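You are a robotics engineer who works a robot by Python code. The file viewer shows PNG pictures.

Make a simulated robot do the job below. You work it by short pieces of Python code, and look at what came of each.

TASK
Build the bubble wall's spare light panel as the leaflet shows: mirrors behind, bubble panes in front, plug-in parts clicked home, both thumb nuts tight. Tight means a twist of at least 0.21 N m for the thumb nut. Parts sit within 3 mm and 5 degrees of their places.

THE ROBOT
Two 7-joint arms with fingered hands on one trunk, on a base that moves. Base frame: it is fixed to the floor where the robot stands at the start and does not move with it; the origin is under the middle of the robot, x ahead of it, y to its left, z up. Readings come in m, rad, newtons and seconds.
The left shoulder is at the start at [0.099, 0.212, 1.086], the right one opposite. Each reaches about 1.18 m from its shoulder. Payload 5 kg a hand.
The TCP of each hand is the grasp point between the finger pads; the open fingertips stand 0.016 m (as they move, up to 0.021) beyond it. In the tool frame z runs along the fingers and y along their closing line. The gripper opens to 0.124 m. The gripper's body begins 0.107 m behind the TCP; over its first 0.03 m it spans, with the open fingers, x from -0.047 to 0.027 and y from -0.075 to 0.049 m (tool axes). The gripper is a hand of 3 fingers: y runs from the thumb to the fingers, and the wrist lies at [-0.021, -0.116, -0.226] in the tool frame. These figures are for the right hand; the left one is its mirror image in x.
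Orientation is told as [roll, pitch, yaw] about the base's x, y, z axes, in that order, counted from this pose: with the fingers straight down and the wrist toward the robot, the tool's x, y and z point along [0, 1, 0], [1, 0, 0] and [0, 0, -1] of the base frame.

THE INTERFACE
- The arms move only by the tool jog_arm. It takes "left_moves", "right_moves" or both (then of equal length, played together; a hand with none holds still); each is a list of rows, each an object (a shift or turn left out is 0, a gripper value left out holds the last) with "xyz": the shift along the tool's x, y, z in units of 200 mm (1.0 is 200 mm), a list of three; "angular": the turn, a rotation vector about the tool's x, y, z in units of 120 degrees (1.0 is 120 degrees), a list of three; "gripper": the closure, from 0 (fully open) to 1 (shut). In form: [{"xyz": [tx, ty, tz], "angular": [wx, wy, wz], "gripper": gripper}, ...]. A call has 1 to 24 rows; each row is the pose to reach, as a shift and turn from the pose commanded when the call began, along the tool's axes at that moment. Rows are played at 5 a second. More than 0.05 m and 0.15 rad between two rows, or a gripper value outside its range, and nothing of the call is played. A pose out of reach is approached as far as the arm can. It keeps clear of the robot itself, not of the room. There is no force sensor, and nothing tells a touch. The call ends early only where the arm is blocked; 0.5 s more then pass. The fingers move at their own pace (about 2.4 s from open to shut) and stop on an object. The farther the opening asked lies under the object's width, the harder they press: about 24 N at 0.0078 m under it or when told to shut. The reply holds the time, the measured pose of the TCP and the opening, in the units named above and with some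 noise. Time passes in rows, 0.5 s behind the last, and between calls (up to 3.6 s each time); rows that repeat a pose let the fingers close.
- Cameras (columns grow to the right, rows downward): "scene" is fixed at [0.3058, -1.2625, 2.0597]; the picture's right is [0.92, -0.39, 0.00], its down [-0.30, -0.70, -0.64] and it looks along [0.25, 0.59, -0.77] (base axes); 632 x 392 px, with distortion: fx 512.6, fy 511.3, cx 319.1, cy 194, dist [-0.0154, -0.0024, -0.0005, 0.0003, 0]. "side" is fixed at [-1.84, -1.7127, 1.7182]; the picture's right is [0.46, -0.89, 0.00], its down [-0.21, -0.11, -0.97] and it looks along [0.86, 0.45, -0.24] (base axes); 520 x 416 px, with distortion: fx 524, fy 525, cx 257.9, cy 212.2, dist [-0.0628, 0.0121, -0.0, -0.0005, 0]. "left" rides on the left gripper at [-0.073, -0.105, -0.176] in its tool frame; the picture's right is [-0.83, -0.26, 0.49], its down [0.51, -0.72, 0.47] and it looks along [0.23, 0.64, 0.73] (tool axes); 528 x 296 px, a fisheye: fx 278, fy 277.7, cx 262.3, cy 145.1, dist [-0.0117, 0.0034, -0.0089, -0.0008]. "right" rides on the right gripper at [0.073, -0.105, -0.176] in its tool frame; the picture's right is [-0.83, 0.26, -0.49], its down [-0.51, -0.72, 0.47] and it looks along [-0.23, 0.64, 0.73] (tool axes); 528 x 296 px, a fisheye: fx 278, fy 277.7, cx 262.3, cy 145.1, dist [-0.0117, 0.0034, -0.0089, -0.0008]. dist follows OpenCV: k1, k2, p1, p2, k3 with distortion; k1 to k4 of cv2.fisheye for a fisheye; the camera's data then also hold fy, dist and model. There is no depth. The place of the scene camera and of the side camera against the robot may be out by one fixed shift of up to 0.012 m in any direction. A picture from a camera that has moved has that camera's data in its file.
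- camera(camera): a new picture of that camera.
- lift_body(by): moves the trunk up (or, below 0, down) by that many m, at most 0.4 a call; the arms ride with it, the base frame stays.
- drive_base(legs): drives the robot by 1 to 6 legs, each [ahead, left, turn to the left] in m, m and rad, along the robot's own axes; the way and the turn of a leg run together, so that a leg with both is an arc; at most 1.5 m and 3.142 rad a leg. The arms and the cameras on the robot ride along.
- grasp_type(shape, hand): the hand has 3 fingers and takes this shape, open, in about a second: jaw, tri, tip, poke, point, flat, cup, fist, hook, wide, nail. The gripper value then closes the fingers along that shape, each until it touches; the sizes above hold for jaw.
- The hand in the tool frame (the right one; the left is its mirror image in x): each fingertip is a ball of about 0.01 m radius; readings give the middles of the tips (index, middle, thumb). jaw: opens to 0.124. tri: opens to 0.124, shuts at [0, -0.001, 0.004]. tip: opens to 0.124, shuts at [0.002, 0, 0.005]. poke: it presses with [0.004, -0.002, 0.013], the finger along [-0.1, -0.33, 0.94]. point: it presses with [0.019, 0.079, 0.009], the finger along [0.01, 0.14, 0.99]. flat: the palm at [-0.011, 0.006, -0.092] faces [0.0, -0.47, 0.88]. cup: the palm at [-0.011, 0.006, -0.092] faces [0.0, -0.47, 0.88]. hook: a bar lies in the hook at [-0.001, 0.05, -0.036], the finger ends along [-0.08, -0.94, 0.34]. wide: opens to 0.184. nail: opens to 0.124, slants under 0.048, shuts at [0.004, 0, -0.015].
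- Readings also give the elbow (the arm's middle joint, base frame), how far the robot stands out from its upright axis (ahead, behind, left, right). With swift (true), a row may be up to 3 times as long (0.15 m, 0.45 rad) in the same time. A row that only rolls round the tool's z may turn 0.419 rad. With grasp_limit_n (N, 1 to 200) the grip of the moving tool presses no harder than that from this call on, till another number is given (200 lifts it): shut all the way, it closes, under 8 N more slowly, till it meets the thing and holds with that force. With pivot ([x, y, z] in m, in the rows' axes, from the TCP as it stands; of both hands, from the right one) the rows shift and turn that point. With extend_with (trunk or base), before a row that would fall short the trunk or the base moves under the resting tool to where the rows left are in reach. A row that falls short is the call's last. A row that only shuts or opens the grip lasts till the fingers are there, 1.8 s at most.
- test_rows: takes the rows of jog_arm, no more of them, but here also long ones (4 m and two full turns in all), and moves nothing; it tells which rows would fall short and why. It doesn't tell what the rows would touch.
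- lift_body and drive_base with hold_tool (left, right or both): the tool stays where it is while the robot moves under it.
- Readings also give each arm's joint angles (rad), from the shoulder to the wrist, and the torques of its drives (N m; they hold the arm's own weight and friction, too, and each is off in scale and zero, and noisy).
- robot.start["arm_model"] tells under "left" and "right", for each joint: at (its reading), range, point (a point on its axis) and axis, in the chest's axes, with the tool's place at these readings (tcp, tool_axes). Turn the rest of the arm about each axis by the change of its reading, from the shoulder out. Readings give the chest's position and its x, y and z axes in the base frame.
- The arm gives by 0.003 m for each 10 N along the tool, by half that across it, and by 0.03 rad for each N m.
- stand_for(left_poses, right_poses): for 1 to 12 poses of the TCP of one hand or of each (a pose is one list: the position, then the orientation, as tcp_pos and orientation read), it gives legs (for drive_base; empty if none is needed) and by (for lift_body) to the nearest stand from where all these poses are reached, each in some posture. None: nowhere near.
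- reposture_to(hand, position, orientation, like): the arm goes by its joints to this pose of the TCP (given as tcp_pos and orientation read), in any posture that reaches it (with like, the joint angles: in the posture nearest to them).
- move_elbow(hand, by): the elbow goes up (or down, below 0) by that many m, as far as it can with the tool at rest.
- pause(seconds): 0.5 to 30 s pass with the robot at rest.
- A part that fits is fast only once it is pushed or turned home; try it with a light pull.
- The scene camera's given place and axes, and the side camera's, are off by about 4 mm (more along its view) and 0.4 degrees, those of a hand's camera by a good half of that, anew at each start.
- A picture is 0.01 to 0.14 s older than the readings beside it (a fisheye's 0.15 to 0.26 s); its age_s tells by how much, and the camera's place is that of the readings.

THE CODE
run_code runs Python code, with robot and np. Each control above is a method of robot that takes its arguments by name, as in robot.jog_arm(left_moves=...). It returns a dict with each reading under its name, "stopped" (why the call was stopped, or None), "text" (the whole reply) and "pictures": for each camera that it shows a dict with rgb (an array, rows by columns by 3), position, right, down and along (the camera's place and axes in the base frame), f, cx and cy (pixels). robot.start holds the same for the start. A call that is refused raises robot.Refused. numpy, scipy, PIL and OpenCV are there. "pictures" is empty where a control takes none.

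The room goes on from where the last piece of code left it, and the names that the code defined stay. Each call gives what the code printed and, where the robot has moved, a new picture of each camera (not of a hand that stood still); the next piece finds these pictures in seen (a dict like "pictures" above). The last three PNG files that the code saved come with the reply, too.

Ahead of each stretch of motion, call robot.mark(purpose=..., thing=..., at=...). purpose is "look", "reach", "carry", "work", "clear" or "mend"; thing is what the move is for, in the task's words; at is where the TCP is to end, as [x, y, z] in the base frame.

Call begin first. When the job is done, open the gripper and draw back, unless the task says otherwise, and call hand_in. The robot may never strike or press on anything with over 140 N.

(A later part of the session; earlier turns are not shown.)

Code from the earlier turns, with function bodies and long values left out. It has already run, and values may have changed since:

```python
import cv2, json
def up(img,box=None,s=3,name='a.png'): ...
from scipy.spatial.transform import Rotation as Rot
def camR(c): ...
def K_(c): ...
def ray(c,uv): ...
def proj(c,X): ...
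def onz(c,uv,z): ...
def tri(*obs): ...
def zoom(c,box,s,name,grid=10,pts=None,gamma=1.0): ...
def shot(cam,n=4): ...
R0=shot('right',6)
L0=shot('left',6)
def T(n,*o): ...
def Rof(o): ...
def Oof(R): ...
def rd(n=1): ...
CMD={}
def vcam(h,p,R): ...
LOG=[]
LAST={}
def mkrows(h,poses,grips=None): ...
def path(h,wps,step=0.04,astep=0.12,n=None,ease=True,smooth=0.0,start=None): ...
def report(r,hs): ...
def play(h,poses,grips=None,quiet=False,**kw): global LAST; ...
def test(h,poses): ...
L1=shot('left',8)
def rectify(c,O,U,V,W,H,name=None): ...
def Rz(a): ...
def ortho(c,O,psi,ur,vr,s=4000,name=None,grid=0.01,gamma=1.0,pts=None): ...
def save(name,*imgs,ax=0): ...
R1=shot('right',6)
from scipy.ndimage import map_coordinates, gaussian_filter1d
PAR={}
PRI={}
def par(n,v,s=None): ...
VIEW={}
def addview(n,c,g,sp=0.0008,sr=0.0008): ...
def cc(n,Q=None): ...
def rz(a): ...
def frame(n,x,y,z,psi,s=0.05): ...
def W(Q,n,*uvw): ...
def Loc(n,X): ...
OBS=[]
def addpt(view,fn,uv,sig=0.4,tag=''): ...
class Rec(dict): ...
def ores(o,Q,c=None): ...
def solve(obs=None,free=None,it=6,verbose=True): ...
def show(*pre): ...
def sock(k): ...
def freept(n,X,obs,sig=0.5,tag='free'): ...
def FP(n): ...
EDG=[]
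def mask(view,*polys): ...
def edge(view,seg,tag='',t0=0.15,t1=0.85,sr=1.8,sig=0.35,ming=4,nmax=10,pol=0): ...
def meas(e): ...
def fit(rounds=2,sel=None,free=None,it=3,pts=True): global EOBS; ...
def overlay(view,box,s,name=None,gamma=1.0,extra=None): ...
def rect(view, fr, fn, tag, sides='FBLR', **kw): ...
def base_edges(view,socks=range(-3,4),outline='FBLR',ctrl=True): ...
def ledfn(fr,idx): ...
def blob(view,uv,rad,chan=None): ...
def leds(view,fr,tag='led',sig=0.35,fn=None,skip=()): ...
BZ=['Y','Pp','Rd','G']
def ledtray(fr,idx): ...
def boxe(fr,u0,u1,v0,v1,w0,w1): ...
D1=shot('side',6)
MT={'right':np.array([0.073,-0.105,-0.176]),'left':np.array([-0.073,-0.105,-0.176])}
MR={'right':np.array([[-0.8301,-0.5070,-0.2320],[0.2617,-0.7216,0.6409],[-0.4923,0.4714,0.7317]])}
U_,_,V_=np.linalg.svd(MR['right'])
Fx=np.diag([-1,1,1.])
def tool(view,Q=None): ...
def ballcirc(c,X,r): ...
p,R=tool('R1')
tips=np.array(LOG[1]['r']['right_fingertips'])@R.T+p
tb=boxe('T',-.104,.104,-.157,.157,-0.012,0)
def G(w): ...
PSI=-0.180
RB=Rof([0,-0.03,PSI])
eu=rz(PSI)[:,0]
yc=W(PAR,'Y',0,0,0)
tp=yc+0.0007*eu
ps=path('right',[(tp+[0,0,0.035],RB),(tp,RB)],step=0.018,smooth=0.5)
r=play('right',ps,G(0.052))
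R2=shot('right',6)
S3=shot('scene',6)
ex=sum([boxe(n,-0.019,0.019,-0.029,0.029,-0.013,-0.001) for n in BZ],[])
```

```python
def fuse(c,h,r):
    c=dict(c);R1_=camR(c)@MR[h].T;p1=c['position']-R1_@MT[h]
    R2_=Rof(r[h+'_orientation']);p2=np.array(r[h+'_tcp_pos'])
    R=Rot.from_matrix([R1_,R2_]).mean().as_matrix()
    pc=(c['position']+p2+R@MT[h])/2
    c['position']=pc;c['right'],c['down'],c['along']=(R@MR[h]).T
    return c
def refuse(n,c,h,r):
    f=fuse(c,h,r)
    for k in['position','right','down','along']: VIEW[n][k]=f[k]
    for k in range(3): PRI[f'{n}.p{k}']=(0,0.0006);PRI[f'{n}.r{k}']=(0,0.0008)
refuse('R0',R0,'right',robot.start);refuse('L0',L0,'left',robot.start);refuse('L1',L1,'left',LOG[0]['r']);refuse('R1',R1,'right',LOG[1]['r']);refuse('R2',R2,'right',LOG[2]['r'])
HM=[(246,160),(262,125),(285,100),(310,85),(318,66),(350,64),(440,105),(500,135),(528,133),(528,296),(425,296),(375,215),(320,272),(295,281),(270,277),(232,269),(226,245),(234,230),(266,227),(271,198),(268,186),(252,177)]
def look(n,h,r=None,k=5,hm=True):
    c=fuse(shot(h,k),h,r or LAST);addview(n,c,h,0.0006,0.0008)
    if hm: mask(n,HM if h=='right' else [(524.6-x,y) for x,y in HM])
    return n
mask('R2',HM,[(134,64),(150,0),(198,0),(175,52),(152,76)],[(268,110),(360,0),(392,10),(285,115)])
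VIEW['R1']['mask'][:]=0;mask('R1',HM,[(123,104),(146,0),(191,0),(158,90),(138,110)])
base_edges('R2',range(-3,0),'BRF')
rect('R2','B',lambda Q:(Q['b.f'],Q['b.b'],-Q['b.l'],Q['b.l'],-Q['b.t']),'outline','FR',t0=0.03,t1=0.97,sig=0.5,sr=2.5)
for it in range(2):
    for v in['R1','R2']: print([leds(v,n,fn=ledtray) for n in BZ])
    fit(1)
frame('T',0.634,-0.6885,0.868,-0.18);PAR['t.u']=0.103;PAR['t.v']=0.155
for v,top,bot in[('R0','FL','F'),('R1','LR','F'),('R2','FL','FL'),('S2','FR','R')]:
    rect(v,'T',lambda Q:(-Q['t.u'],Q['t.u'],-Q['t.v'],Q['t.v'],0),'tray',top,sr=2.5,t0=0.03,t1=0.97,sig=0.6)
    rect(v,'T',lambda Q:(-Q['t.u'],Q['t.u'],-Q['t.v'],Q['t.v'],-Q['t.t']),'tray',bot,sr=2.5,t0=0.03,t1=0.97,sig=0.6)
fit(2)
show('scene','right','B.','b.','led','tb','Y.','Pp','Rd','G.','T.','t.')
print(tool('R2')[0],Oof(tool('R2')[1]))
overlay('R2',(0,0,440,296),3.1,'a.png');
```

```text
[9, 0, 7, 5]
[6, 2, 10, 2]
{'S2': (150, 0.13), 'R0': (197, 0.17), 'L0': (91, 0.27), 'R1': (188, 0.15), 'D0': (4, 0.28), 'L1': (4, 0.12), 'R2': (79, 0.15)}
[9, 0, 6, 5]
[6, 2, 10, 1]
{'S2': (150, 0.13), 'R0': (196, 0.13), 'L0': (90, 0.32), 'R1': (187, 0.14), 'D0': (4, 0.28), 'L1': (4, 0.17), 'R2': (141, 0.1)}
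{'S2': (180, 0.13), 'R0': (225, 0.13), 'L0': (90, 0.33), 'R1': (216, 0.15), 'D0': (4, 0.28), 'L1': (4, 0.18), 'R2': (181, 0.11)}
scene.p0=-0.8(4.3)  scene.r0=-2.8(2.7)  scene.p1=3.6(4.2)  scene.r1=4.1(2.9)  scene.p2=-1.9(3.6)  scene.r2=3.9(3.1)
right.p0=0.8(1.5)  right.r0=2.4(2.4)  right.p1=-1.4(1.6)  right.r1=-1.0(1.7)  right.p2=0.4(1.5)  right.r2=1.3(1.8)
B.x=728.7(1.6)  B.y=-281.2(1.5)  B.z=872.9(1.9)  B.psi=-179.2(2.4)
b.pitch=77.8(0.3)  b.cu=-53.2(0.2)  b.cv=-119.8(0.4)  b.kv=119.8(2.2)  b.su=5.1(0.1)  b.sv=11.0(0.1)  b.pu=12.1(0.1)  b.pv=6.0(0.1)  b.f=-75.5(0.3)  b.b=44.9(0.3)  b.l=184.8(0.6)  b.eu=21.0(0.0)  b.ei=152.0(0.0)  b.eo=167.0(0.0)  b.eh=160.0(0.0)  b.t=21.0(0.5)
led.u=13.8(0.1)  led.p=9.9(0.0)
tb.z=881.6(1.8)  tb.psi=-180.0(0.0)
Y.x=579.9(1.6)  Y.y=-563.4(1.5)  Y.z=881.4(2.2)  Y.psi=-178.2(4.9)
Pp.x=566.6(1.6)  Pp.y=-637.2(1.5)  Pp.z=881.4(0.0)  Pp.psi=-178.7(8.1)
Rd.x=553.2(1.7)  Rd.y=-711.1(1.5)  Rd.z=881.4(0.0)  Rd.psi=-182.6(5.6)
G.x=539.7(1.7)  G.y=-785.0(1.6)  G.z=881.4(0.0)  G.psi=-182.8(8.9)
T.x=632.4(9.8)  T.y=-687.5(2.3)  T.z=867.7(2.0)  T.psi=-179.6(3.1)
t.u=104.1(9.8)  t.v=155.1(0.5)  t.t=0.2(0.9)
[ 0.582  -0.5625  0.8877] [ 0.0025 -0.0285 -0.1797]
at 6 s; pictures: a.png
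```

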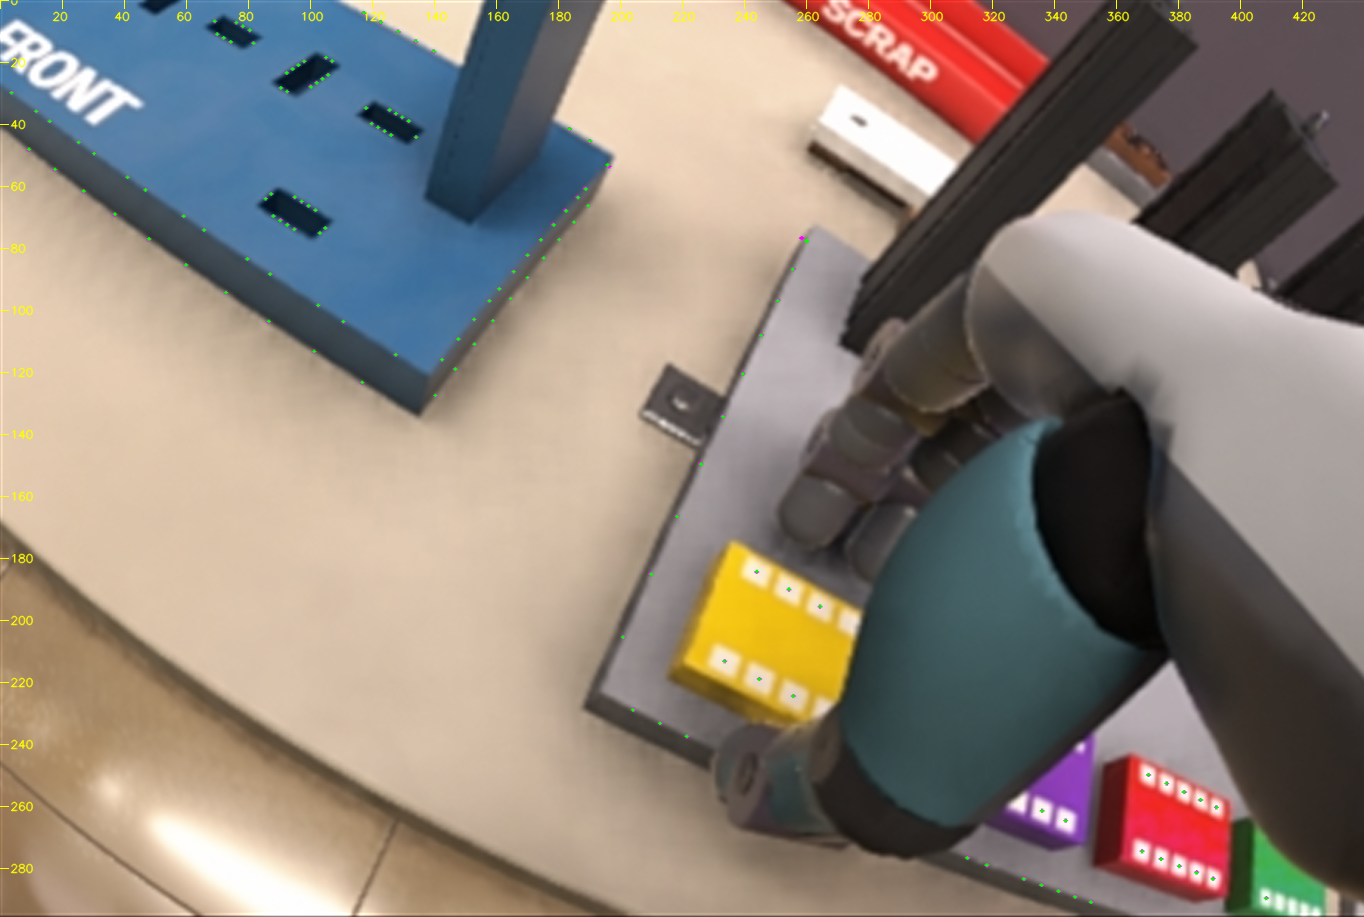

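```python
EDG[:]=[e for e in EDG if e['tag']!='tray']
for v,top in[('R0','FL'),('R1','LR'),('R2','FL'),('S2','FR')]:
    rect(v,'T',lambda Q:(-Q['t.u'],Q['t.u'],-Q['t.v'],Q['t.v'],0),'tray',top,sr=1.5,t0=0.03,t1=0.97,sig=0.6)
tp=np.array([0.5809,-0.5624,0.8838])
r=play('right',[(tp,RB),(tp,RB)],[G(0.046),1.0],grasp_limit_n=20)
print(r['right_fingertips'])
look('R3','right');S4=shot('scene',4)
ex=sum([boxe(n,-0.019,0.019,-0.029,0.029,-0.013,-0.001) for n in BZ],[])
save('a.png',overlay('R3',(180,130,330,290),5,extra=ex),zoom(S4,(270,220,350,290),8,None),ax=1)
```

```text
right t 8.1 stop None pos [ 0.5818 -0.5635  0.8844] err mm [ 0.9 -1.1  0.6] rot err [ 0.002  0.004 -0.001] open 0.0309
   q [0.36, 1.124, 0.644, 2.149, 1.058, -1.471, 0.436] tq [10.92, 20.41, 12.12, 7.04, -0.24, 0.87, -0.3]
[[0.0085, 0.0244, 0.0042], [-0.0156, 0.0246, 0.0042], [0.0005, -0.0275, 0.0039]]
at 8 s; pictures: scene, right, side, a.png
```

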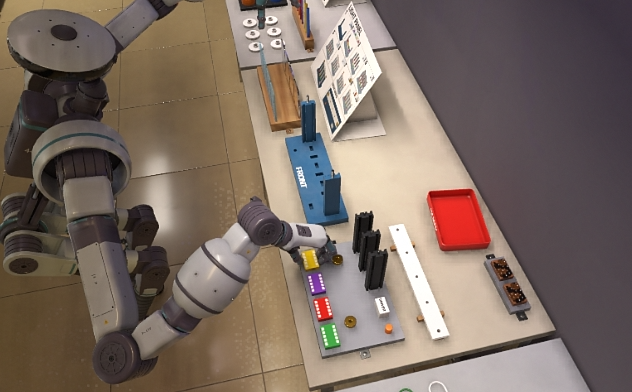

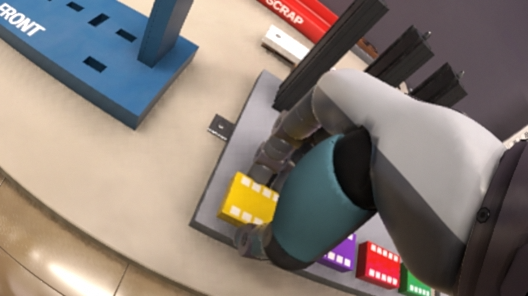

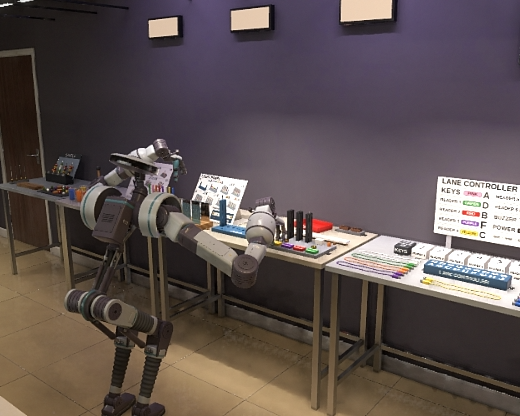

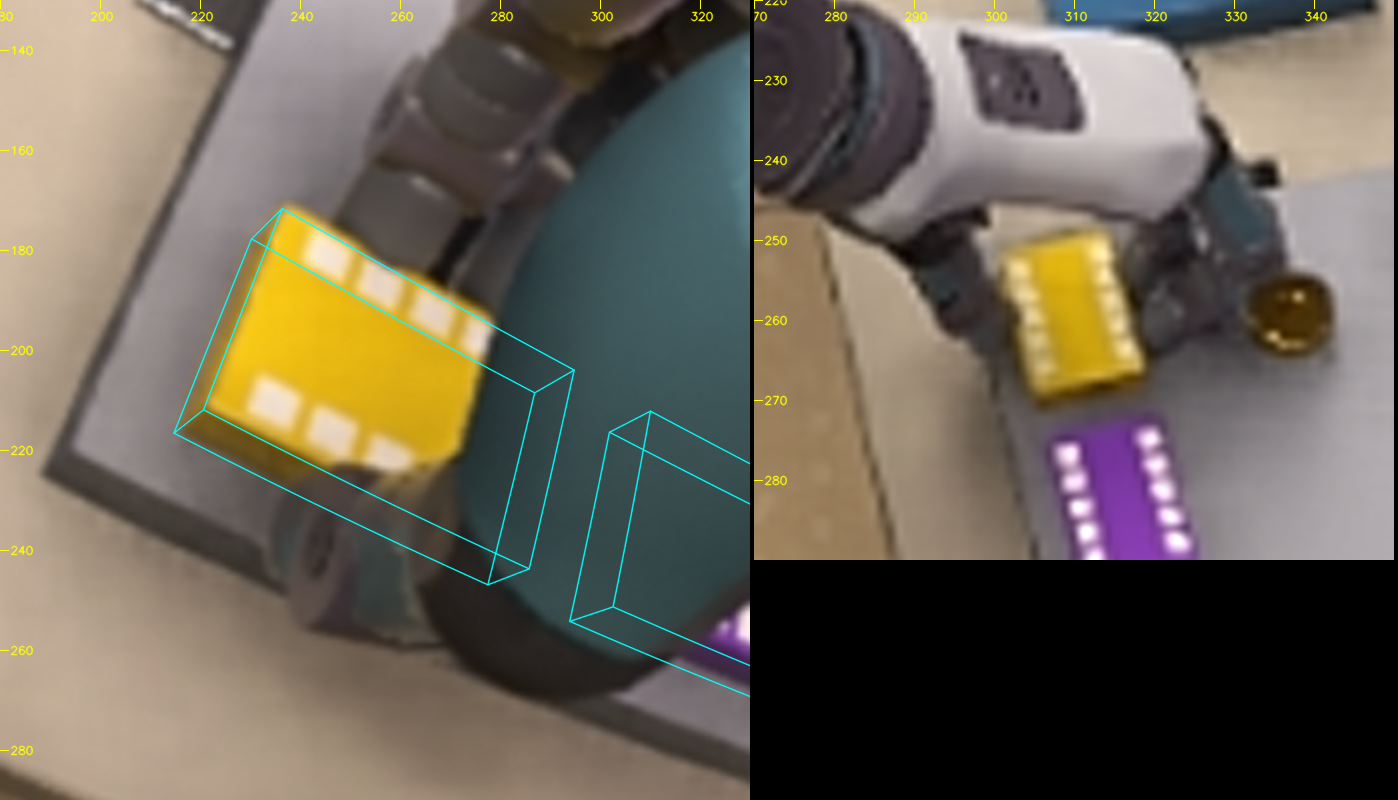

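```python
def hov(X,dz): return np.array(X)+[0,0,dz]
tgt=W(PAR,'B',0,PAR['b.pitch']/2,0)
robot.mark(purpose='carry',thing='yellow light board',at=[float(tgt[0]),float(tgt[1]),0.89])
p0=CMD['right'][0].copy()
r=play('right',[(hov(p0,d),RB) for d in(0.005,0.013,0.024,0.038,0.05)])
print(r['right_fingertips'])
look('R4','right');S4=shot('scene',6);D2=shot('side',6)
save('a.png',overlay('R4',(160,130,330,290),5),zoom(S4,(270,210,350,290),8,None),ax=1)
zoom(D2,(245,205,305,255),14,'b.png');
```

```text
right t 9.5 stop None pos [ 0.5801 -0.5623  0.9348] err mm [-0.8  0.1  1. ] rot err [0.    0.001 0.002] open 0.0309
   q [0.408, 1.19, 0.674, 2.142, 1.131, -1.529, 0.459] tq [14.05, 21.85, 12.61, 5.07, -0.62, 1.26, -0.23]
[[0.0075, 0.0242, 0.0051], [-0.0154, 0.0254, 0.0041], [0.0005, -0.0275, 0.0039]]
at 9 s; pictures: scene, right, side, a.png, b.png
```

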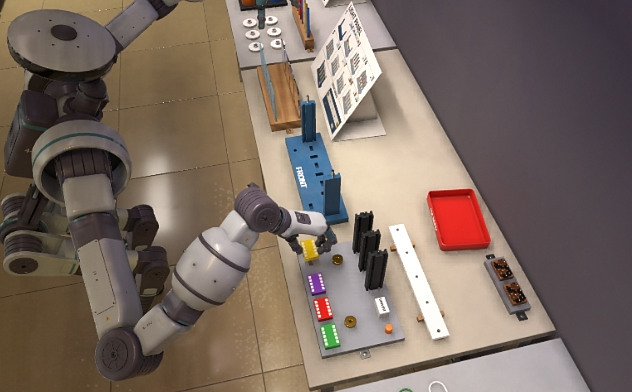

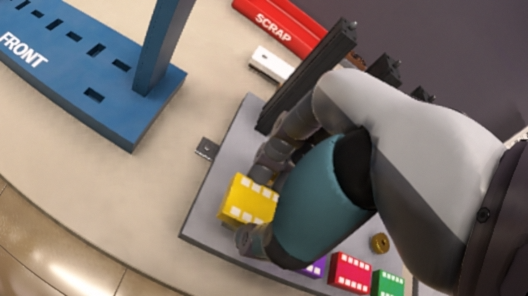

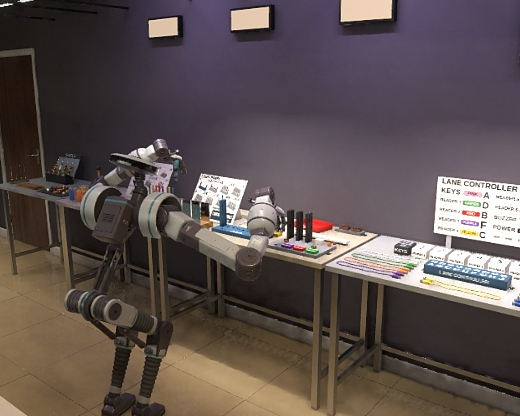

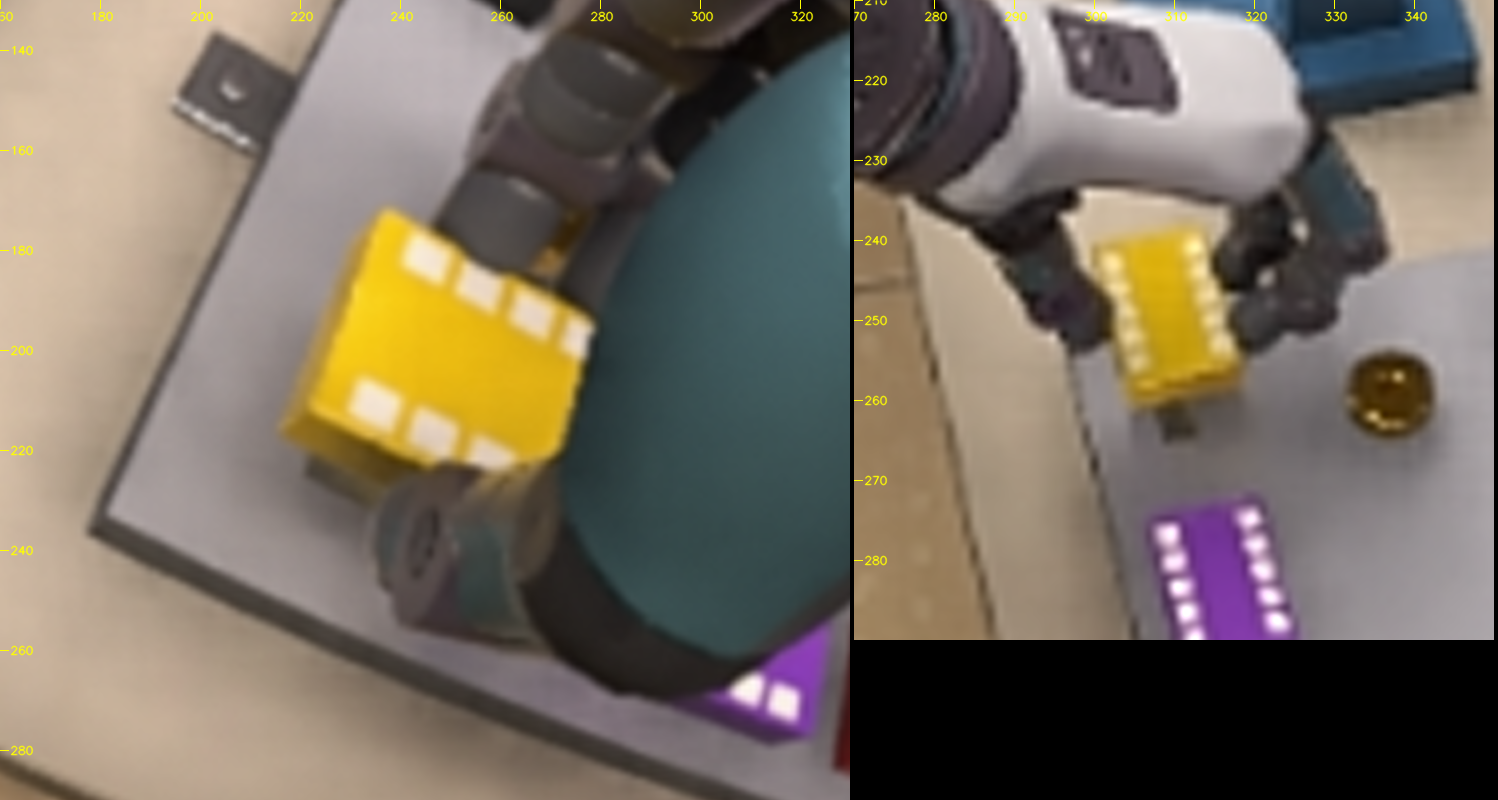

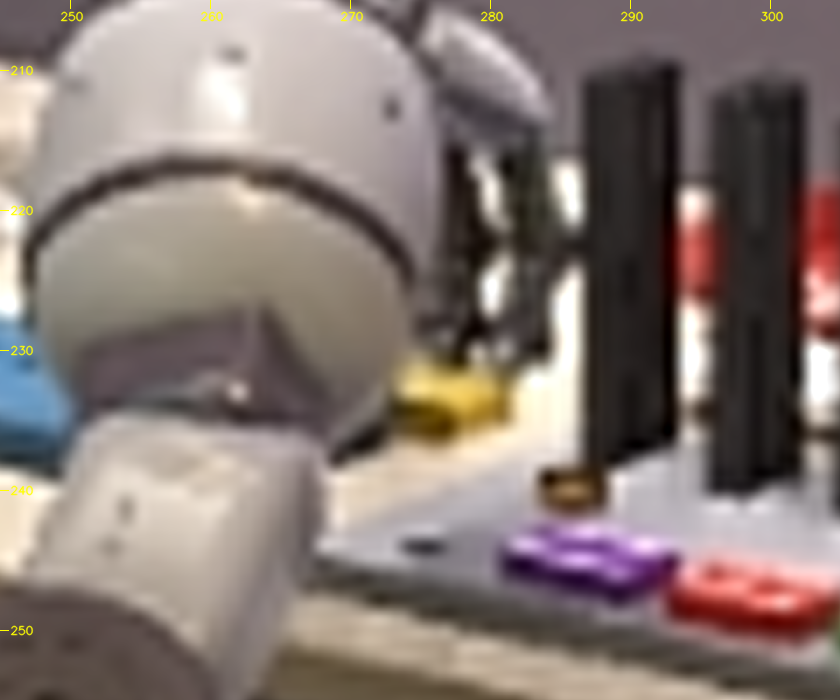

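```python
def Bp(u,v,z): 
    X=W(PAR,'B',u,v,0);X[2]=z;return X
print(Loc('B',CMD['right'][0]))
addview('S4',S4,'scene')
pt=PAR['b.pitch']
ps=path('right',[(Bp(-0.118,-0.22,0.945),RB),(Bp(-0.115,-0.085,0.945),RB),(Bp(-0.03,0.015,0.935),RB),(Bp(0.0015,pt/2,0.912),RB)],step=0.035,smooth=0.9)
print(len(ps));print(np.array([Loc('B',p) for p,_ in ps]))
r=play('right',ps)
look('R5','right');S5=shot('scene',6);addview('S5',S5,'scene')
overlay('R5',(100,0,400,296),4,'a.png');zoom(S5,(270,120,360,220),9,'b.png');
```

```text
[-0.0953 -0.303   0.0609]
13
[[-0.1001 -0.2855  0.0632]
 [-0.1088 -0.2537  0.0675]
 [-0.1153 -0.2215  0.0708]
 [-0.1173 -0.1887  0.0721]
 [-0.1166 -0.1554  0.0721]
 [-0.1158 -0.1222  0.0721]
 [-0.1107 -0.0906  0.0715]
 [-0.0959 -0.0628  0.0698]
 [-0.0746 -0.0374  0.0673]
 [-0.0531 -0.0122  0.0648]
 [-0.0313  0.0113  0.059 ]
 [-0.0088  0.0311  0.0466]
 [ 0.0015  0.0389  0.0391]]
right t 12.5 stop None pos [ 0.7347 -0.2458  0.9122] err mm [-2.4 -2.6  0.2] rot err [ 0.     0.006 -0.   ] open 0.0309
   q [-0.112, 2.311, 0.642, 2.114, 1.166, -0.944, 1.532] tq [32.25, 8.46, 12.51, -6.49, -1.39, 0.72, -0.09]
at 12 s; pictures: scene, right, side, a.png, b.png
```

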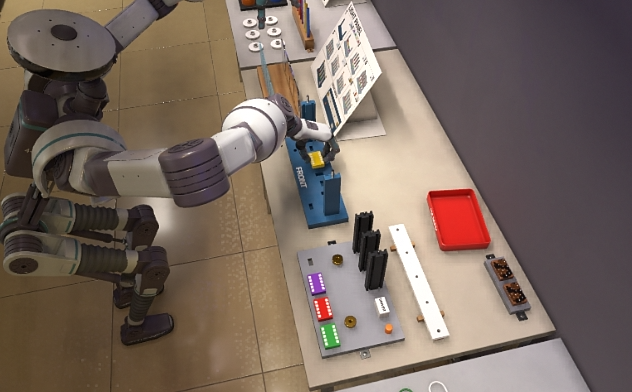

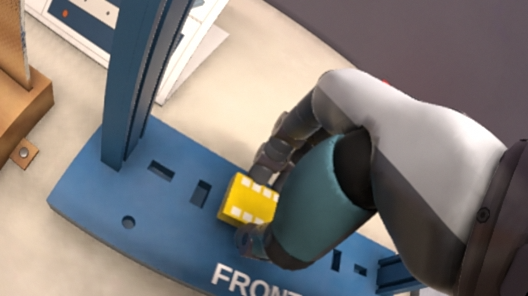

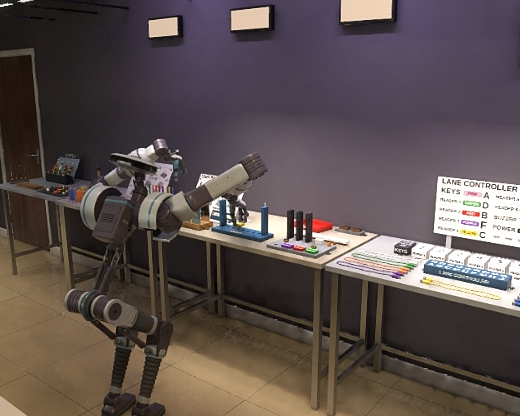

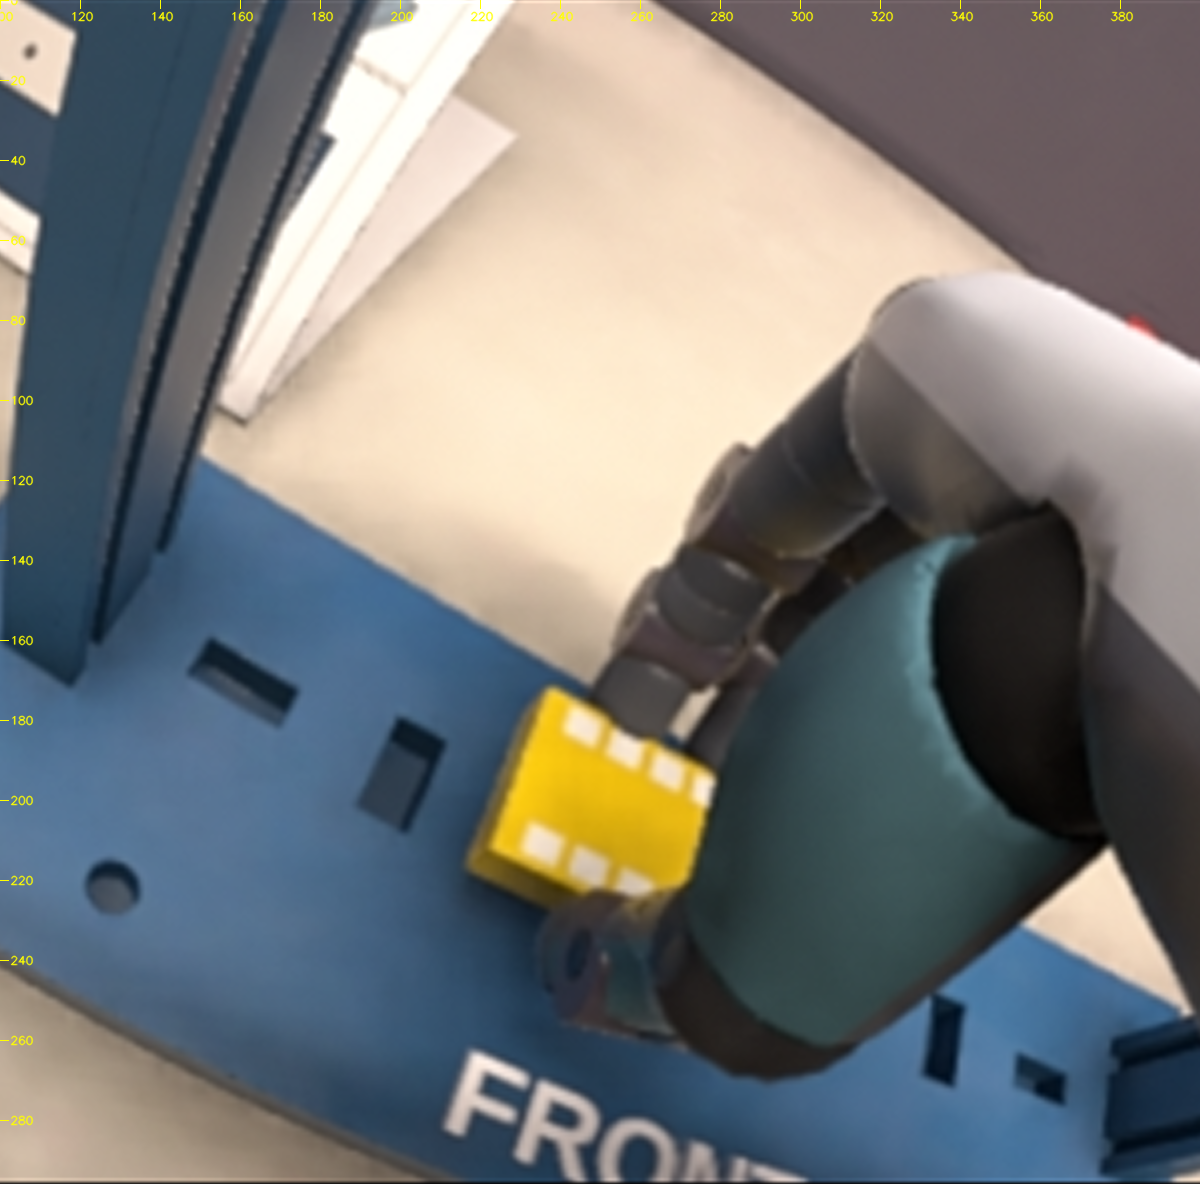

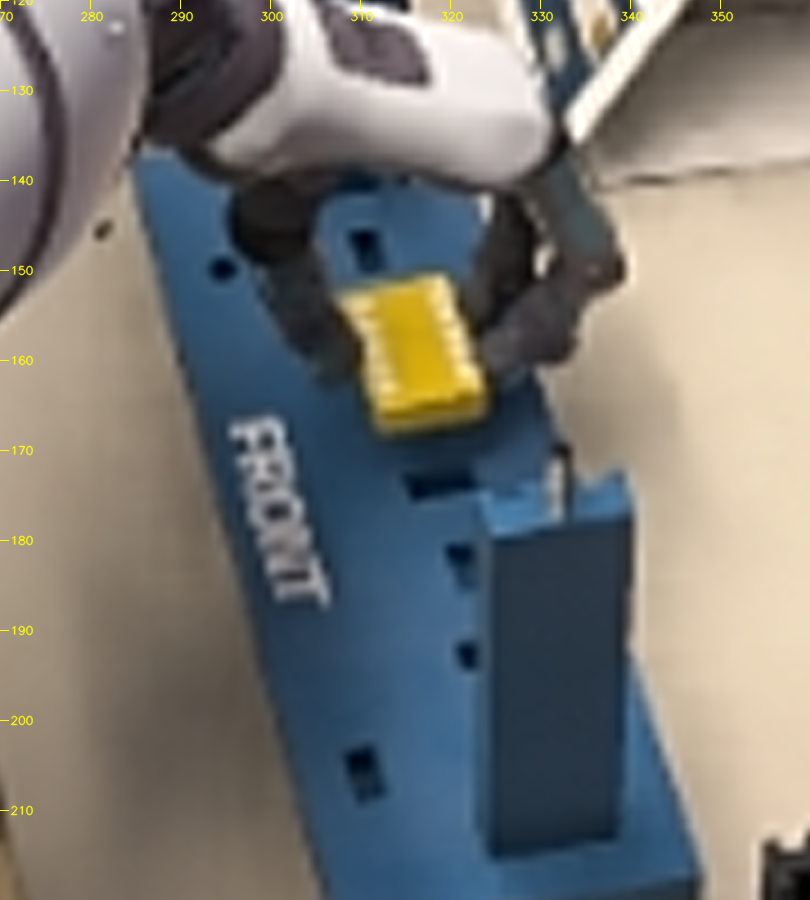

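```python
c=shot('right',1);print(c['position'],VIEW['R5']['position'],seen['right']['position'], CMD['right'][0]+CMD['right'][1]@MT['right'])
print(np.abs(c['rgb'].astype(float)-VIEW['R5']['rgb'])[:,:220].mean())
def shift(a,b,box):
    x0,y0,x1,y1=box;A=a[y0:y1,x0:x1].mean(2).astype(np.float32);B=b[y0:y1,x0:x1].mean(2).astype(np.float32)
    M=np.eye(2,3,dtype=np.float32);cv2.findTransformECC(A,B,M,cv2.MOTION_TRANSLATION);return M[:,2]
print(shift(VIEW['R5']['rgb'],c['rgb'],(110,150,215,240)),shift(VIEW['R3']['rgb'],VIEW['R5']['rgb'],(225,175,270,220)),shift(VIEW['R4']['rgb'],VIEW['R5']['rgb'],(225,175,270,220)))
```

```text
[ 0.6406 -0.1546  1.085 ] [ 0.6405 -0.1545  1.0853] [ 0.6406 -0.1546  1.085 ] [ 0.6417 -0.1517  1.0848]
3.1803695741195743
[ 0.0032 -0.0039] [0.3863 0.4405] [0.7642 0.017 ]
at 12 s; pictures: none, as the robot has not moved
```

```python
def held(n,t,rv=(0,0,0),st=0.003,sr=0.03):
    for k in range(3): par(f'{n}.t{k}',t[k],st);par(f'{n}.w{k}',rv[k],sr)
HR={}
def heldpose(Q,n,view):
    p,R=tool(view,Q);t=np.array([Q[f'{n}.t{k}'] for k in range(3)]);w=np.array([Q[f'{n}.w{k}'] for k in range(3)])
    return p+R@t,R@HR[n]@cv2.Rodrigues(w)[0]
def HW(Q,n,view,pts):
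    p,R=heldpose(Q,n,view);return p+np.array(pts,float)@R.T
def inhand(n,view,X,psi,**kw):
    p,R=tool(view);HR[n]=R.T@rz(psi);held(n,R.T@(X-p),**kw)
def hled(tv): return lambda fr,idx:(lambda Q:HW(Q,fr,tv,[(s*Q['led.u'],j*Q['led.p'],0) for s,j in idx]))
HM2=[(250,174),(246,160),(262,125),(285,100),(310,85),(318,66),(350,64),(440,105),(500,135),(528,133),(528,296),(425,296),(375,215),(320,272),(295,275),(232,262),(230,235),(243,221),(268,221),(275,192),(262,184)]
def board_obs(view,n,tv=None,edges=True):
    tv=tv or view
    k=leds(view,n,fn=hled(tv),sig=0.5 if VIEW[view]['g']=='scene' else 0.3,skip=[(-1,0)] if VIEW[view]['g']=='right' else ())
    if edges:
        def sg(a,b): return lambda Q:HW(Q,n,tv,[(s*Q['lb.u'],j*Q['lb.v'],-Q['lb.top']-d*Q['lb.h']) for s,j,d in(a,b)])
        if VIEW[view]['g']=='right':
            edge(view,sg((-1,1,0),(1,1,0)),'held',sr=1.5);edge(view,sg((-1,1,1),(1,1,1)),'held',sr=1.5);edge(view,sg((-1,1,1),(-1,-1,1)),'held',t0=0.04,t1=0.3);edge(view,sg((1,1,0),(1,-1,0)),'held',t0=0.02,t1=0.13)
        else:
            edge(view,sg((-1,1,0),(1,1,0)),'held',sr=1.2,sig=0.5);edge(view,sg((-1,-1,1),(1,-1,1)),'held',sr=1.2,sig=0.5)
    return k
par('lb.u',0.019,0.001);par('lb.v',0.029,0.001);par('lb.top',0.001,0.001);par('lb.h',0.012,0.001)
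X=W(PAR,'Y',0,0,0);X[2]=PAR['tb.z'];inhand('hY','R3',X+0.001*eu,PSI)
for v in['R3','R4','R5']: VIEW[v]['mask'][:]=0;mask(v,HM2)
mask('R5',[(97,165),(118,0),(195,0),(143,140),(120,175)],[(372,252),(440,240),(440,296),(372,296)],[(213,218),(236,168),(250,175),(238,230)])
mask('R4',[(130,92),(150,0),(198,0),(170,75),(145,100)]);mask('R3',[(134,64),(150,0),(198,0),(175,52),(152,76)])
base_edges('R5',[3,2,-2,-3],'BFL',False);base_edges('R4',range(-3,1),'BRF');base_edges('R3',range(-3,0),'BRF')
def circ(view,fn,tag,**kw):
    # fn(Q)->(centre,radius) horizontal circle
    def cur(Q,t):
        c,r=fn(Q);return c+r*np.c_[np.cos(2*np.pi*t),np.sin(2*np.pi*t),0*t]
    d=dict(view=view,cur=cur,tag=tag,t0=0,t1=1,sr=1.8,sig=0.3,ming=4,nmax=12,pol=0);d.update(kw);EDG.append(d)
par('b.kr',0.006,0.002)
circ('R5',lambda Q:(W(Q,'B',Q['b.cu'],Q['b.kv'],0),Q['b.kr']),'sock',sr=2.5)
for v in['R3','R4']: print([leds(v,n,fn=ledtray) for n in BZ[1:]])
fit(2)
VIEW['R5']['mask'][:]=0;mask('R5',HM2,[(97,165),(118,0),(195,0),(143,140),(120,175)],[(372,252),(440,240),(440,296),(372,296)])
print(board_obs('R4','hY'),board_obs('R5','hY'),board_obs('S4','hY','R4'),board_obs('S5','hY','R5'))
fit(2)
show('scene','right','B.','b.','lb','hY','R5','tb')
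def rel(n,view,k=0,u=0,v=None,dz=0):
    p,R=heldpose(PAR,n,view);o=Rot.from_matrix(rz(PAR['B.psi']).T@R).as_rotvec()
    q=Loc('B',p+R@[0,0,dz])-[u,k*PAR['b.pitch']/2 if v is None else v,0]
    print('part rel. target mm',np.round(q*1e3,1),'tilt/yaw',np.round(o,3));return q,o
rel('hY','R5',1,dz=-0.02);print(tool('R5')[0]-CMD['right'][0])
save('a.png',overlay('R5',(40,110,400,296),3.8),overlay('S5',(295,140,340,180),10))
```

```text
[2, 10, 2]
[0, 1, 0]
{'S2': (170, 0.13), 'R0': (216, 0.12), 'L0': (91, 0.32), 'R1': (202, 0.17), 'D0': (4, 0.27), 'L1': (4, 0.24), 'R2': (160, 0.1), 'R3': (109, 0.15), 'R4': (13, 1.4), 'R5': (62, 0.51)}
5 5 10 8
{'S2': (170, 0.18), 'R0': (216, 0.14), 'L0': (91, 0.3), 'R1': (204, 0.16), 'D0': (4, 0.28), 'L1': (4, 0.32), 'R2': (160, 0.1), 'R3': (110, 0.14), 'R4': (66, 0.38), 'R5': (139, 0.17), 'S4': (30, 0.24), 'S5': (24, 0.6)}
scene.p0=-4.4(4.0)  scene.r0=-1.7(2.4)  scene.p1=5.3(3.8)  scene.r1=6.8(2.7)  scene.p2=-0.7(3.1)  scene.r2=4.1(2.6)
right.p0=0.8(1.4)  right.r0=3.1(1.8)  right.p1=-0.7(1.3)  right.r1=-0.3(1.3)  right.p2=0.5(1.3)  right.r2=4.2(1.2)
B.x=730.0(1.4)  B.y=-281.3(1.3)  B.z=872.9(1.4)  B.psi=-181.3(1.6)
b.pitch=78.1(0.1)  b.cu=-53.3(0.2)  b.cv=-120.3(0.2)  b.kv=120.2(0.3)  b.su=5.1(0.1)  b.sv=11.1(0.1)  b.pu=12.2(0.1)  b.pv=6.0(0.1)  b.f=-75.7(0.2)  b.b=45.0(0.2)  b.l=185.4(0.3)  b.eu=21.0(0.0)  b.ei=152.0(0.0)  b.eo=167.0(0.0)  b.eh=160.0(0.0)  b.t=21.0(0.5)  b.kr=5.3(0.1)
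lb.u=19.3(0.2)  lb.v=28.9(0.2)  lb.z=880.0(0.0)  lb.h=12.1(0.7)  lb.pitch=75.2(0.4)  lb.top=0.8(0.4)
hY.t0=-0.9(1.3)  hY.w0=-20.8(12.0)  hY.t1=-1.5(1.3)  hY.w1=-3.9(10.4)  hY.t2=2.3(1.4)  hY.w2=9.3(5.0)
R5.p0=-0.4(0.5)  R5.r0=0.2(0.7)  R5.p1=0.1(0.5)  R5.r1=0.4(0.8)  R5.p2=-0.8(0.4)  R5.r2=-0.2(0.7)
tb.z=881.8(1.5)  tb.psi=-180.0(0.0)
part rel. target mm [-3.6 -4.8 15.8] tilt/yaw [-0.023 -0.001  0.012]
[-0.0028 -0.0026 -0.0009]
at 12 s; pictures: a.png
```

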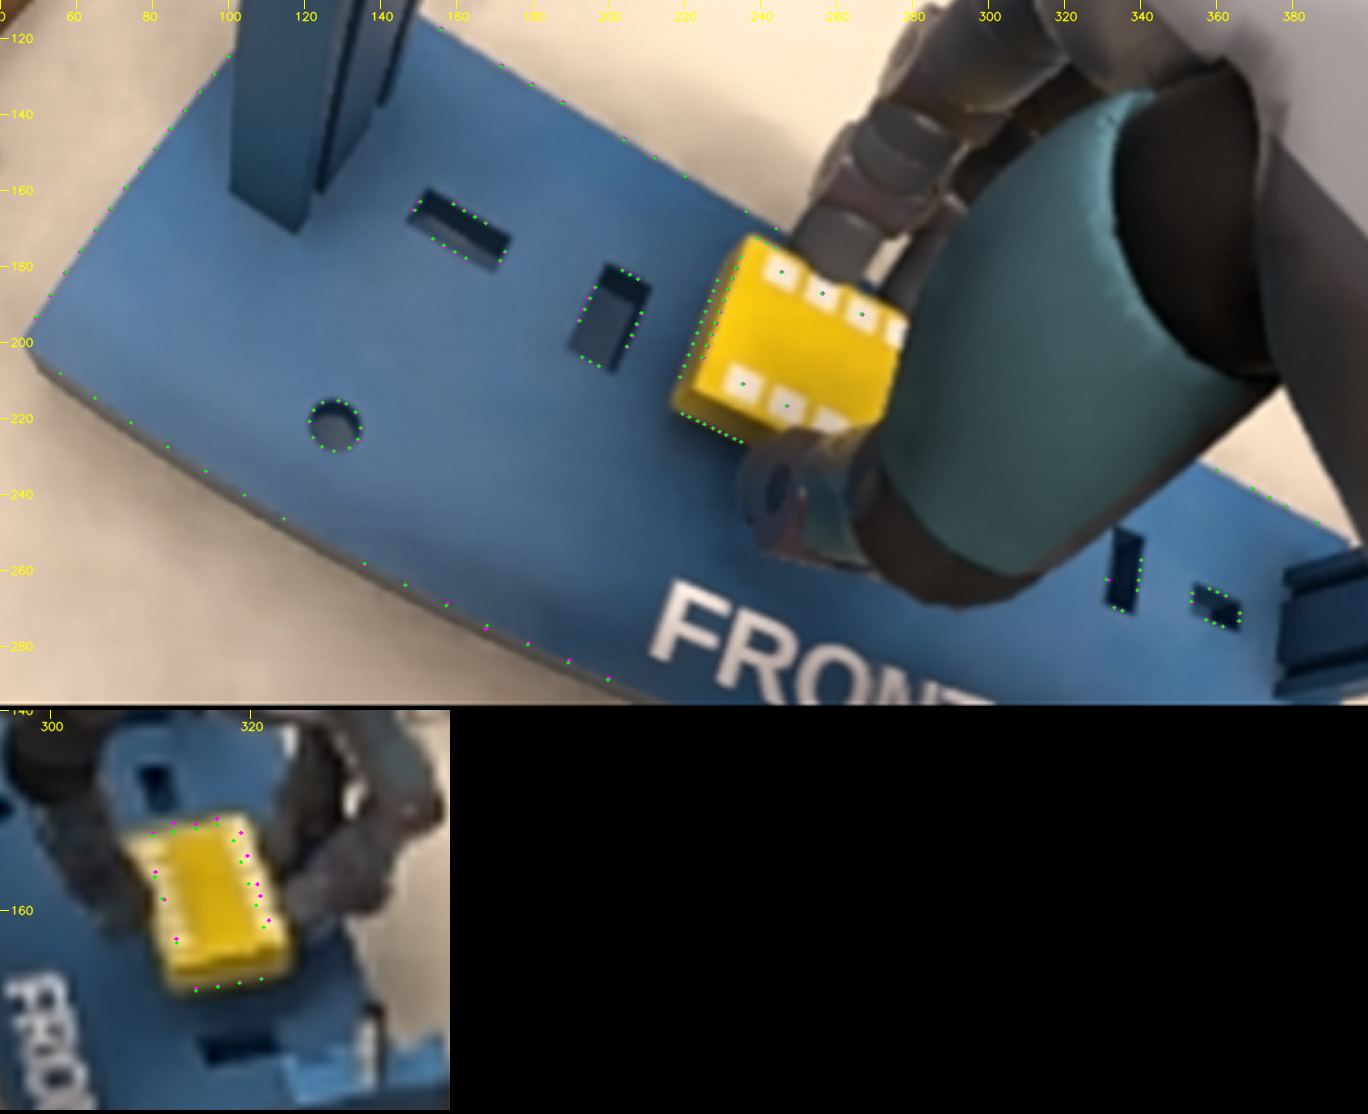

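```python
OBS[:]=[o for o in OBS if not(o['view'] in('S5',) and o['tag']=='led')]
print([leds('R4',n,fn=ledtray) for n in BZ[1:]])
for e in EDG:
    if e['view']=='R4': e['sr']+=1.5
fit(2)
for e in EDG:
    if e['view']=='R4': e['sr']-=1.5
print([leds('R4',n,fn=ledtray) for n in BZ[1:]])
board_obs('R4','hY',edges=False);board_obs('R5','hY',edges=False)
fit(2)
show('scene','right','B.','lb','hY','R4','R5','tb')
rel('hY','R5',1,dz=-0.02);print(tool('R5')[0]-CMD['right'][0])
print('board at grasp vs tray',heldpose(PAR,'hY','R3')[0]-[PAR['Y.x'],PAR['Y.y'],PAR['tb.z']])
save('a.png',overlay('R4',(0,0,420,296),3),overlay('S5',(295,140,340,180),10))
```

```text
[0, 3, 0]
{'S2': (170, 0.13), 'R0': (216, 0.14), 'L0': (91, 0.3), 'R1': (204, 0.16), 'D0': (4, 0.27), 'L1': (4, 0.31), 'R2': (160, 0.1), 'R3': (109, 0.13), 'R4': (85, 1.23), 'R5': (139, 0.17), 'S4': (30, 0.21), 'S5': (8, 0.65)}
[0, 4, 0]
{'S2': (170, 0.13), 'R0': (216, 0.14), 'L0': (91, 0.3), 'R1': (203, 0.16), 'D0': (4, 0.27), 'L1': (4, 0.3), 'R2': (160, 0.1), 'R3': (110, 0.14), 'S4': (30, 0.21), 'R4': (74, 0.4), 'R5': (139, 0.18), 'S5': (8, 0.94)}
scene.p0=-4.3(4.0)  scene.r0=-2.3(2.5)  scene.p1=4.3(3.9)  scene.r1=6.9(2.7)  scene.p2=-2.5(3.1)  scene.r2=4.7(2.7)
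right.p0=0.9(1.4)  right.r0=3.2(1.8)  right.p1=-0.6(1.3)  right.r1=-0.4(1.3)  right.p2=0.3(1.3)  right.r2=4.4(1.2)
B.x=729.9(1.4)  B.y=-281.4(1.3)  B.z=872.9(1.4)  B.psi=-181.4(1.6)
lb.u=19.4(0.2)  lb.v=29.0(0.2)  lb.z=880.0(0.0)  lb.h=12.1(0.7)  lb.pitch=75.2(0.4)  lb.top=1.0(0.4)
hY.t0=-1.3(1.3)  hY.w0=-18.3(12.3)  hY.t1=-1.1(1.3)  hY.w1=-10.9(10.8)  hY.t2=3.2(1.4)  hY.w2=10.7(5.1)
R4.p0=-0.8(0.4)  R4.r0=0.9(0.7)  R4.p1=0.6(0.4)  R4.r1=-0.4(0.8)  R4.p2=1.7(0.3)  R4.r2=-0.4(0.8)
R5.p0=-0.3(0.5)  R5.r0=0.1(0.7)  R5.p1=-0.0(0.5)  R5.r1=0.4(0.8)  R5.p2=-1.0(0.4)  R5.r2=-0.1(0.7)
tb.z=881.6(1.5)  tb.psi=-180.0(0.0)
part rel. target mm [-2.9 -5.1 14.7] tilt/yaw [-0.02  -0.008  0.013]
[-0.0027 -0.0027 -0.0011]
board at grasp vs tray [ 0.0004 -0.0013 -0.002 ]
at 12 s; pictures: a.png
```

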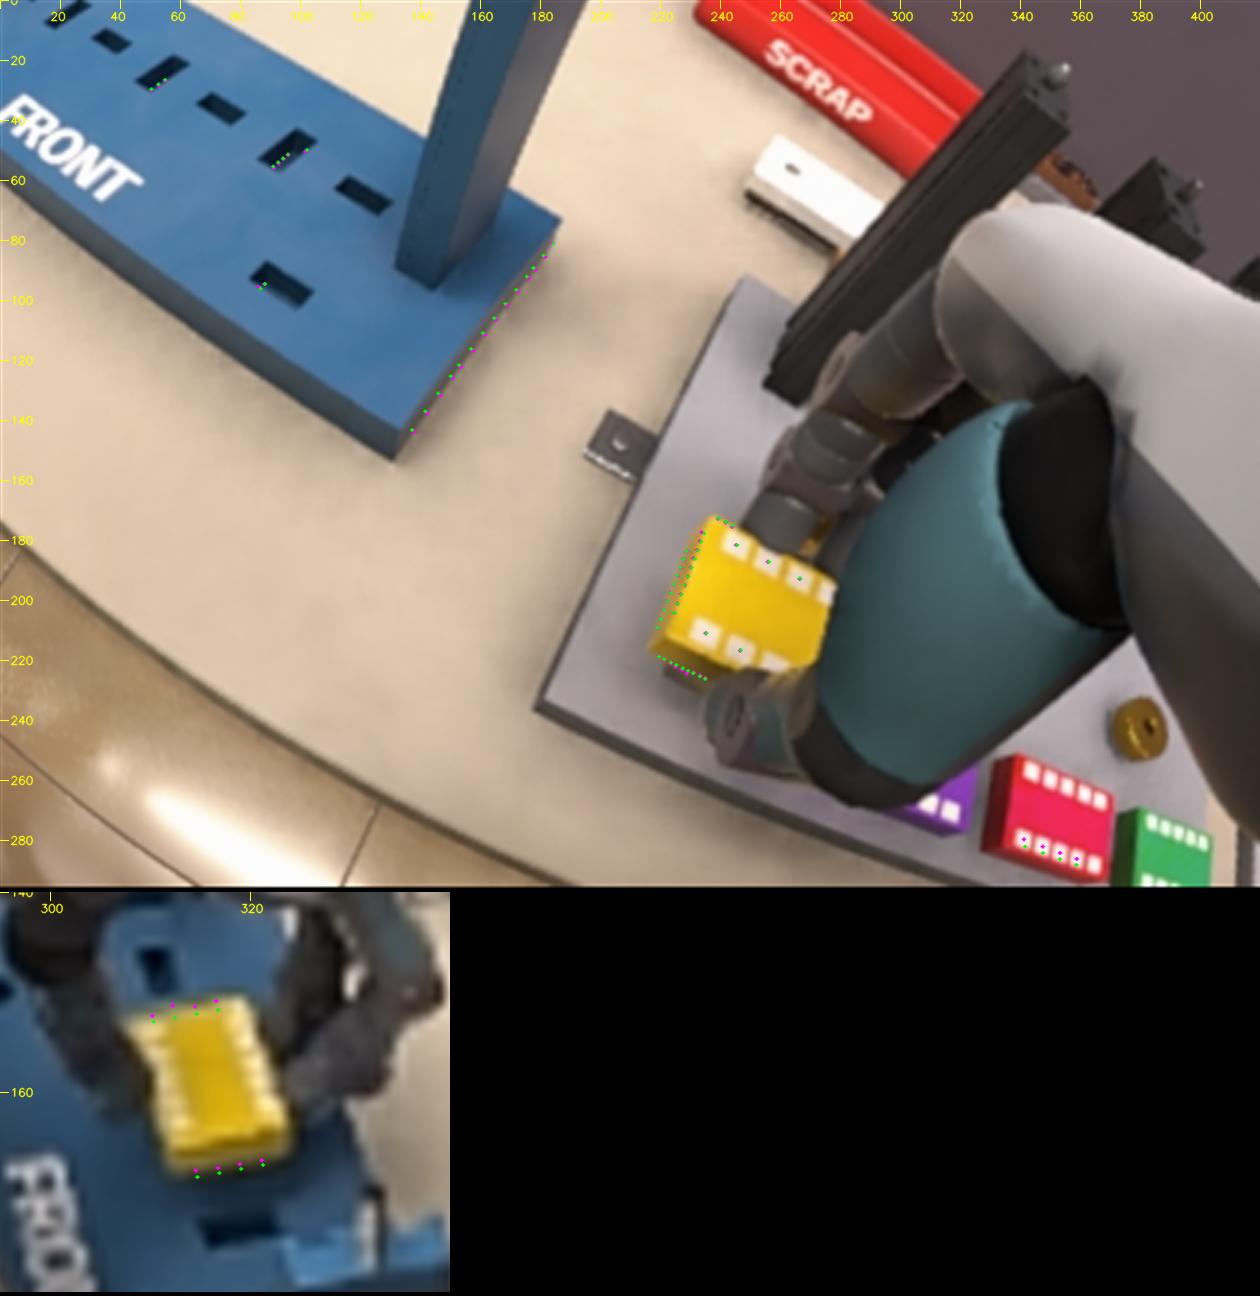

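```python
def loosen(n,sp,sr=0.003):
    for k in range(3): PRI[f'{n}.p{k}']=(0,sp if np.isscalar(sp) else sp[k]);PRI[f'{n}.r{k}']=(0,sr)
loosen('R1',0.005,0.008);loosen('R4',(0.001,0.001,0.008));loosen('R5',0.005);loosen('L1',0.006,0.01);loosen('R2',(0.001,0.001,0.003))
def drop(f):
    OBS[:]=[o for o in OBS if not f(o)];EDG[:]=[e for e in EDG if not f(e)]
drop(lambda o:o['view'] in('S4','S5'))
PAR['R4.p2']=-0.005;PAR['R4.p0']=0;PAR['R4.p1']=0
print([leds('R4',n,fn=ledtray) for n in BZ[1:]]);fit(2);print([leds('R4',n,fn=ledtray) for n in BZ[1:]]);fit(2)
show('scene','right','B.','lb','hY','R1','R2','R3','R4','R5','tb')
rel('hY','R5',1,dz=-0.02)
print('board at grasp vs tray',heldpose(PAR,'hY','R3')[0]-[PAR['Y.x'],PAR['Y.y'],PAR['tb.z']])
```

```text
[0, 10, 5]
{'S2': (170, 0.13), 'R0': (216, 0.12), 'L0': (91, 0.3), 'R1': (204, 0.12), 'D0': (4, 0.17), 'L1': (4, 0.05), 'R2': (160, 0.08), 'R3': (110, 0.11), 'R4': (164, 0.11), 'R5': (139, 0.2)}
[0, 10, 5]
{'S2': (170, 0.13), 'R0': (216, 0.12), 'L0': (91, 0.31), 'R1': (203, 0.12), 'D0': (4, 0.17), 'L1': (4, 0.05), 'R2': (160, 0.08), 'R3': (110, 0.11), 'R4': (165, 0.11), 'R5': (139, 0.2)}
scene.p0=-0.1(4.3)  scene.r0=-2.4(2.7)  scene.p1=3.6(4.2)  scene.r1=3.8(2.9)  scene.p2=-1.2(3.5)  scene.r2=3.4(3.2)
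right.p0=0.7(1.4)  right.r0=3.3(2.3)  right.p1=-1.1(1.4)  right.r1=-0.5(1.6)  right.p2=0.6(1.4)  right.r2=4.2(1.8)
B.x=728.6(1.5)  B.y=-281.5(1.5)  B.z=874.3(1.7)  B.psi=-179.2(2.3)
lb.u=19.2(0.2)  lb.v=28.8(0.2)  lb.z=880.0(0.0)  lb.h=11.9(0.7)  lb.pitch=75.2(0.4)  lb.top=0.9(0.4)
hY.t0=-0.4(1.4)  hY.w0=-14.6(12.7)  hY.t1=-1.7(1.6)  hY.w1=2.2(15.0)  hY.t2=1.5(1.8)  hY.w2=7.8(5.7)
R1.p0=1.2(1.0)  R1.r0=-1.6(1.6)  R1.p1=0.1(0.6)  R1.r1=6.8(3.5)  R1.p2=1.8(0.8)  R1.r2=6.5(0.9)
R2.p0=1.3(0.5)  R2.r0=-0.4(1.3)  R2.p1=-0.3(0.5)  R2.r1=-0.8(2.0)  R2.p2=1.1(0.6)  R2.r2=-0.4(0.9)
R3.p0=-0.4(0.4)  R3.r0=0.1(0.7)  R3.p1=0.1(0.4)  R3.r1=-0.1(0.8)  R3.p2=0.1(0.5)  R3.r2=0.0(0.7)
R4.p0=0.3(0.6)  R4.r0=0.2(1.4)  R4.p1=-0.4(0.6)  R4.r1=-1.6(2.1)  R4.p2=-8.0(0.6)  R4.r2=0.8(0.9)
R5.p0=-1.5(1.2)  R5.r0=-1.3(2.1)  R5.p1=-0.8(1.3)  R5.r1=1.2(2.8)  R5.p2=-0.9(0.9)  R5.r2=0.9(1.6)
tb.z=882.3(1.6)  tb.psi=-180.0(0.0)
part rel. target mm [-3.6 -4.8 15.1] tilt/yaw [-0.018  0.006  0.009]
board at grasp vs tray [-0.0006 -0.0004 -0.0001]
at 12 s; pictures: none, as the robot has not moved
```

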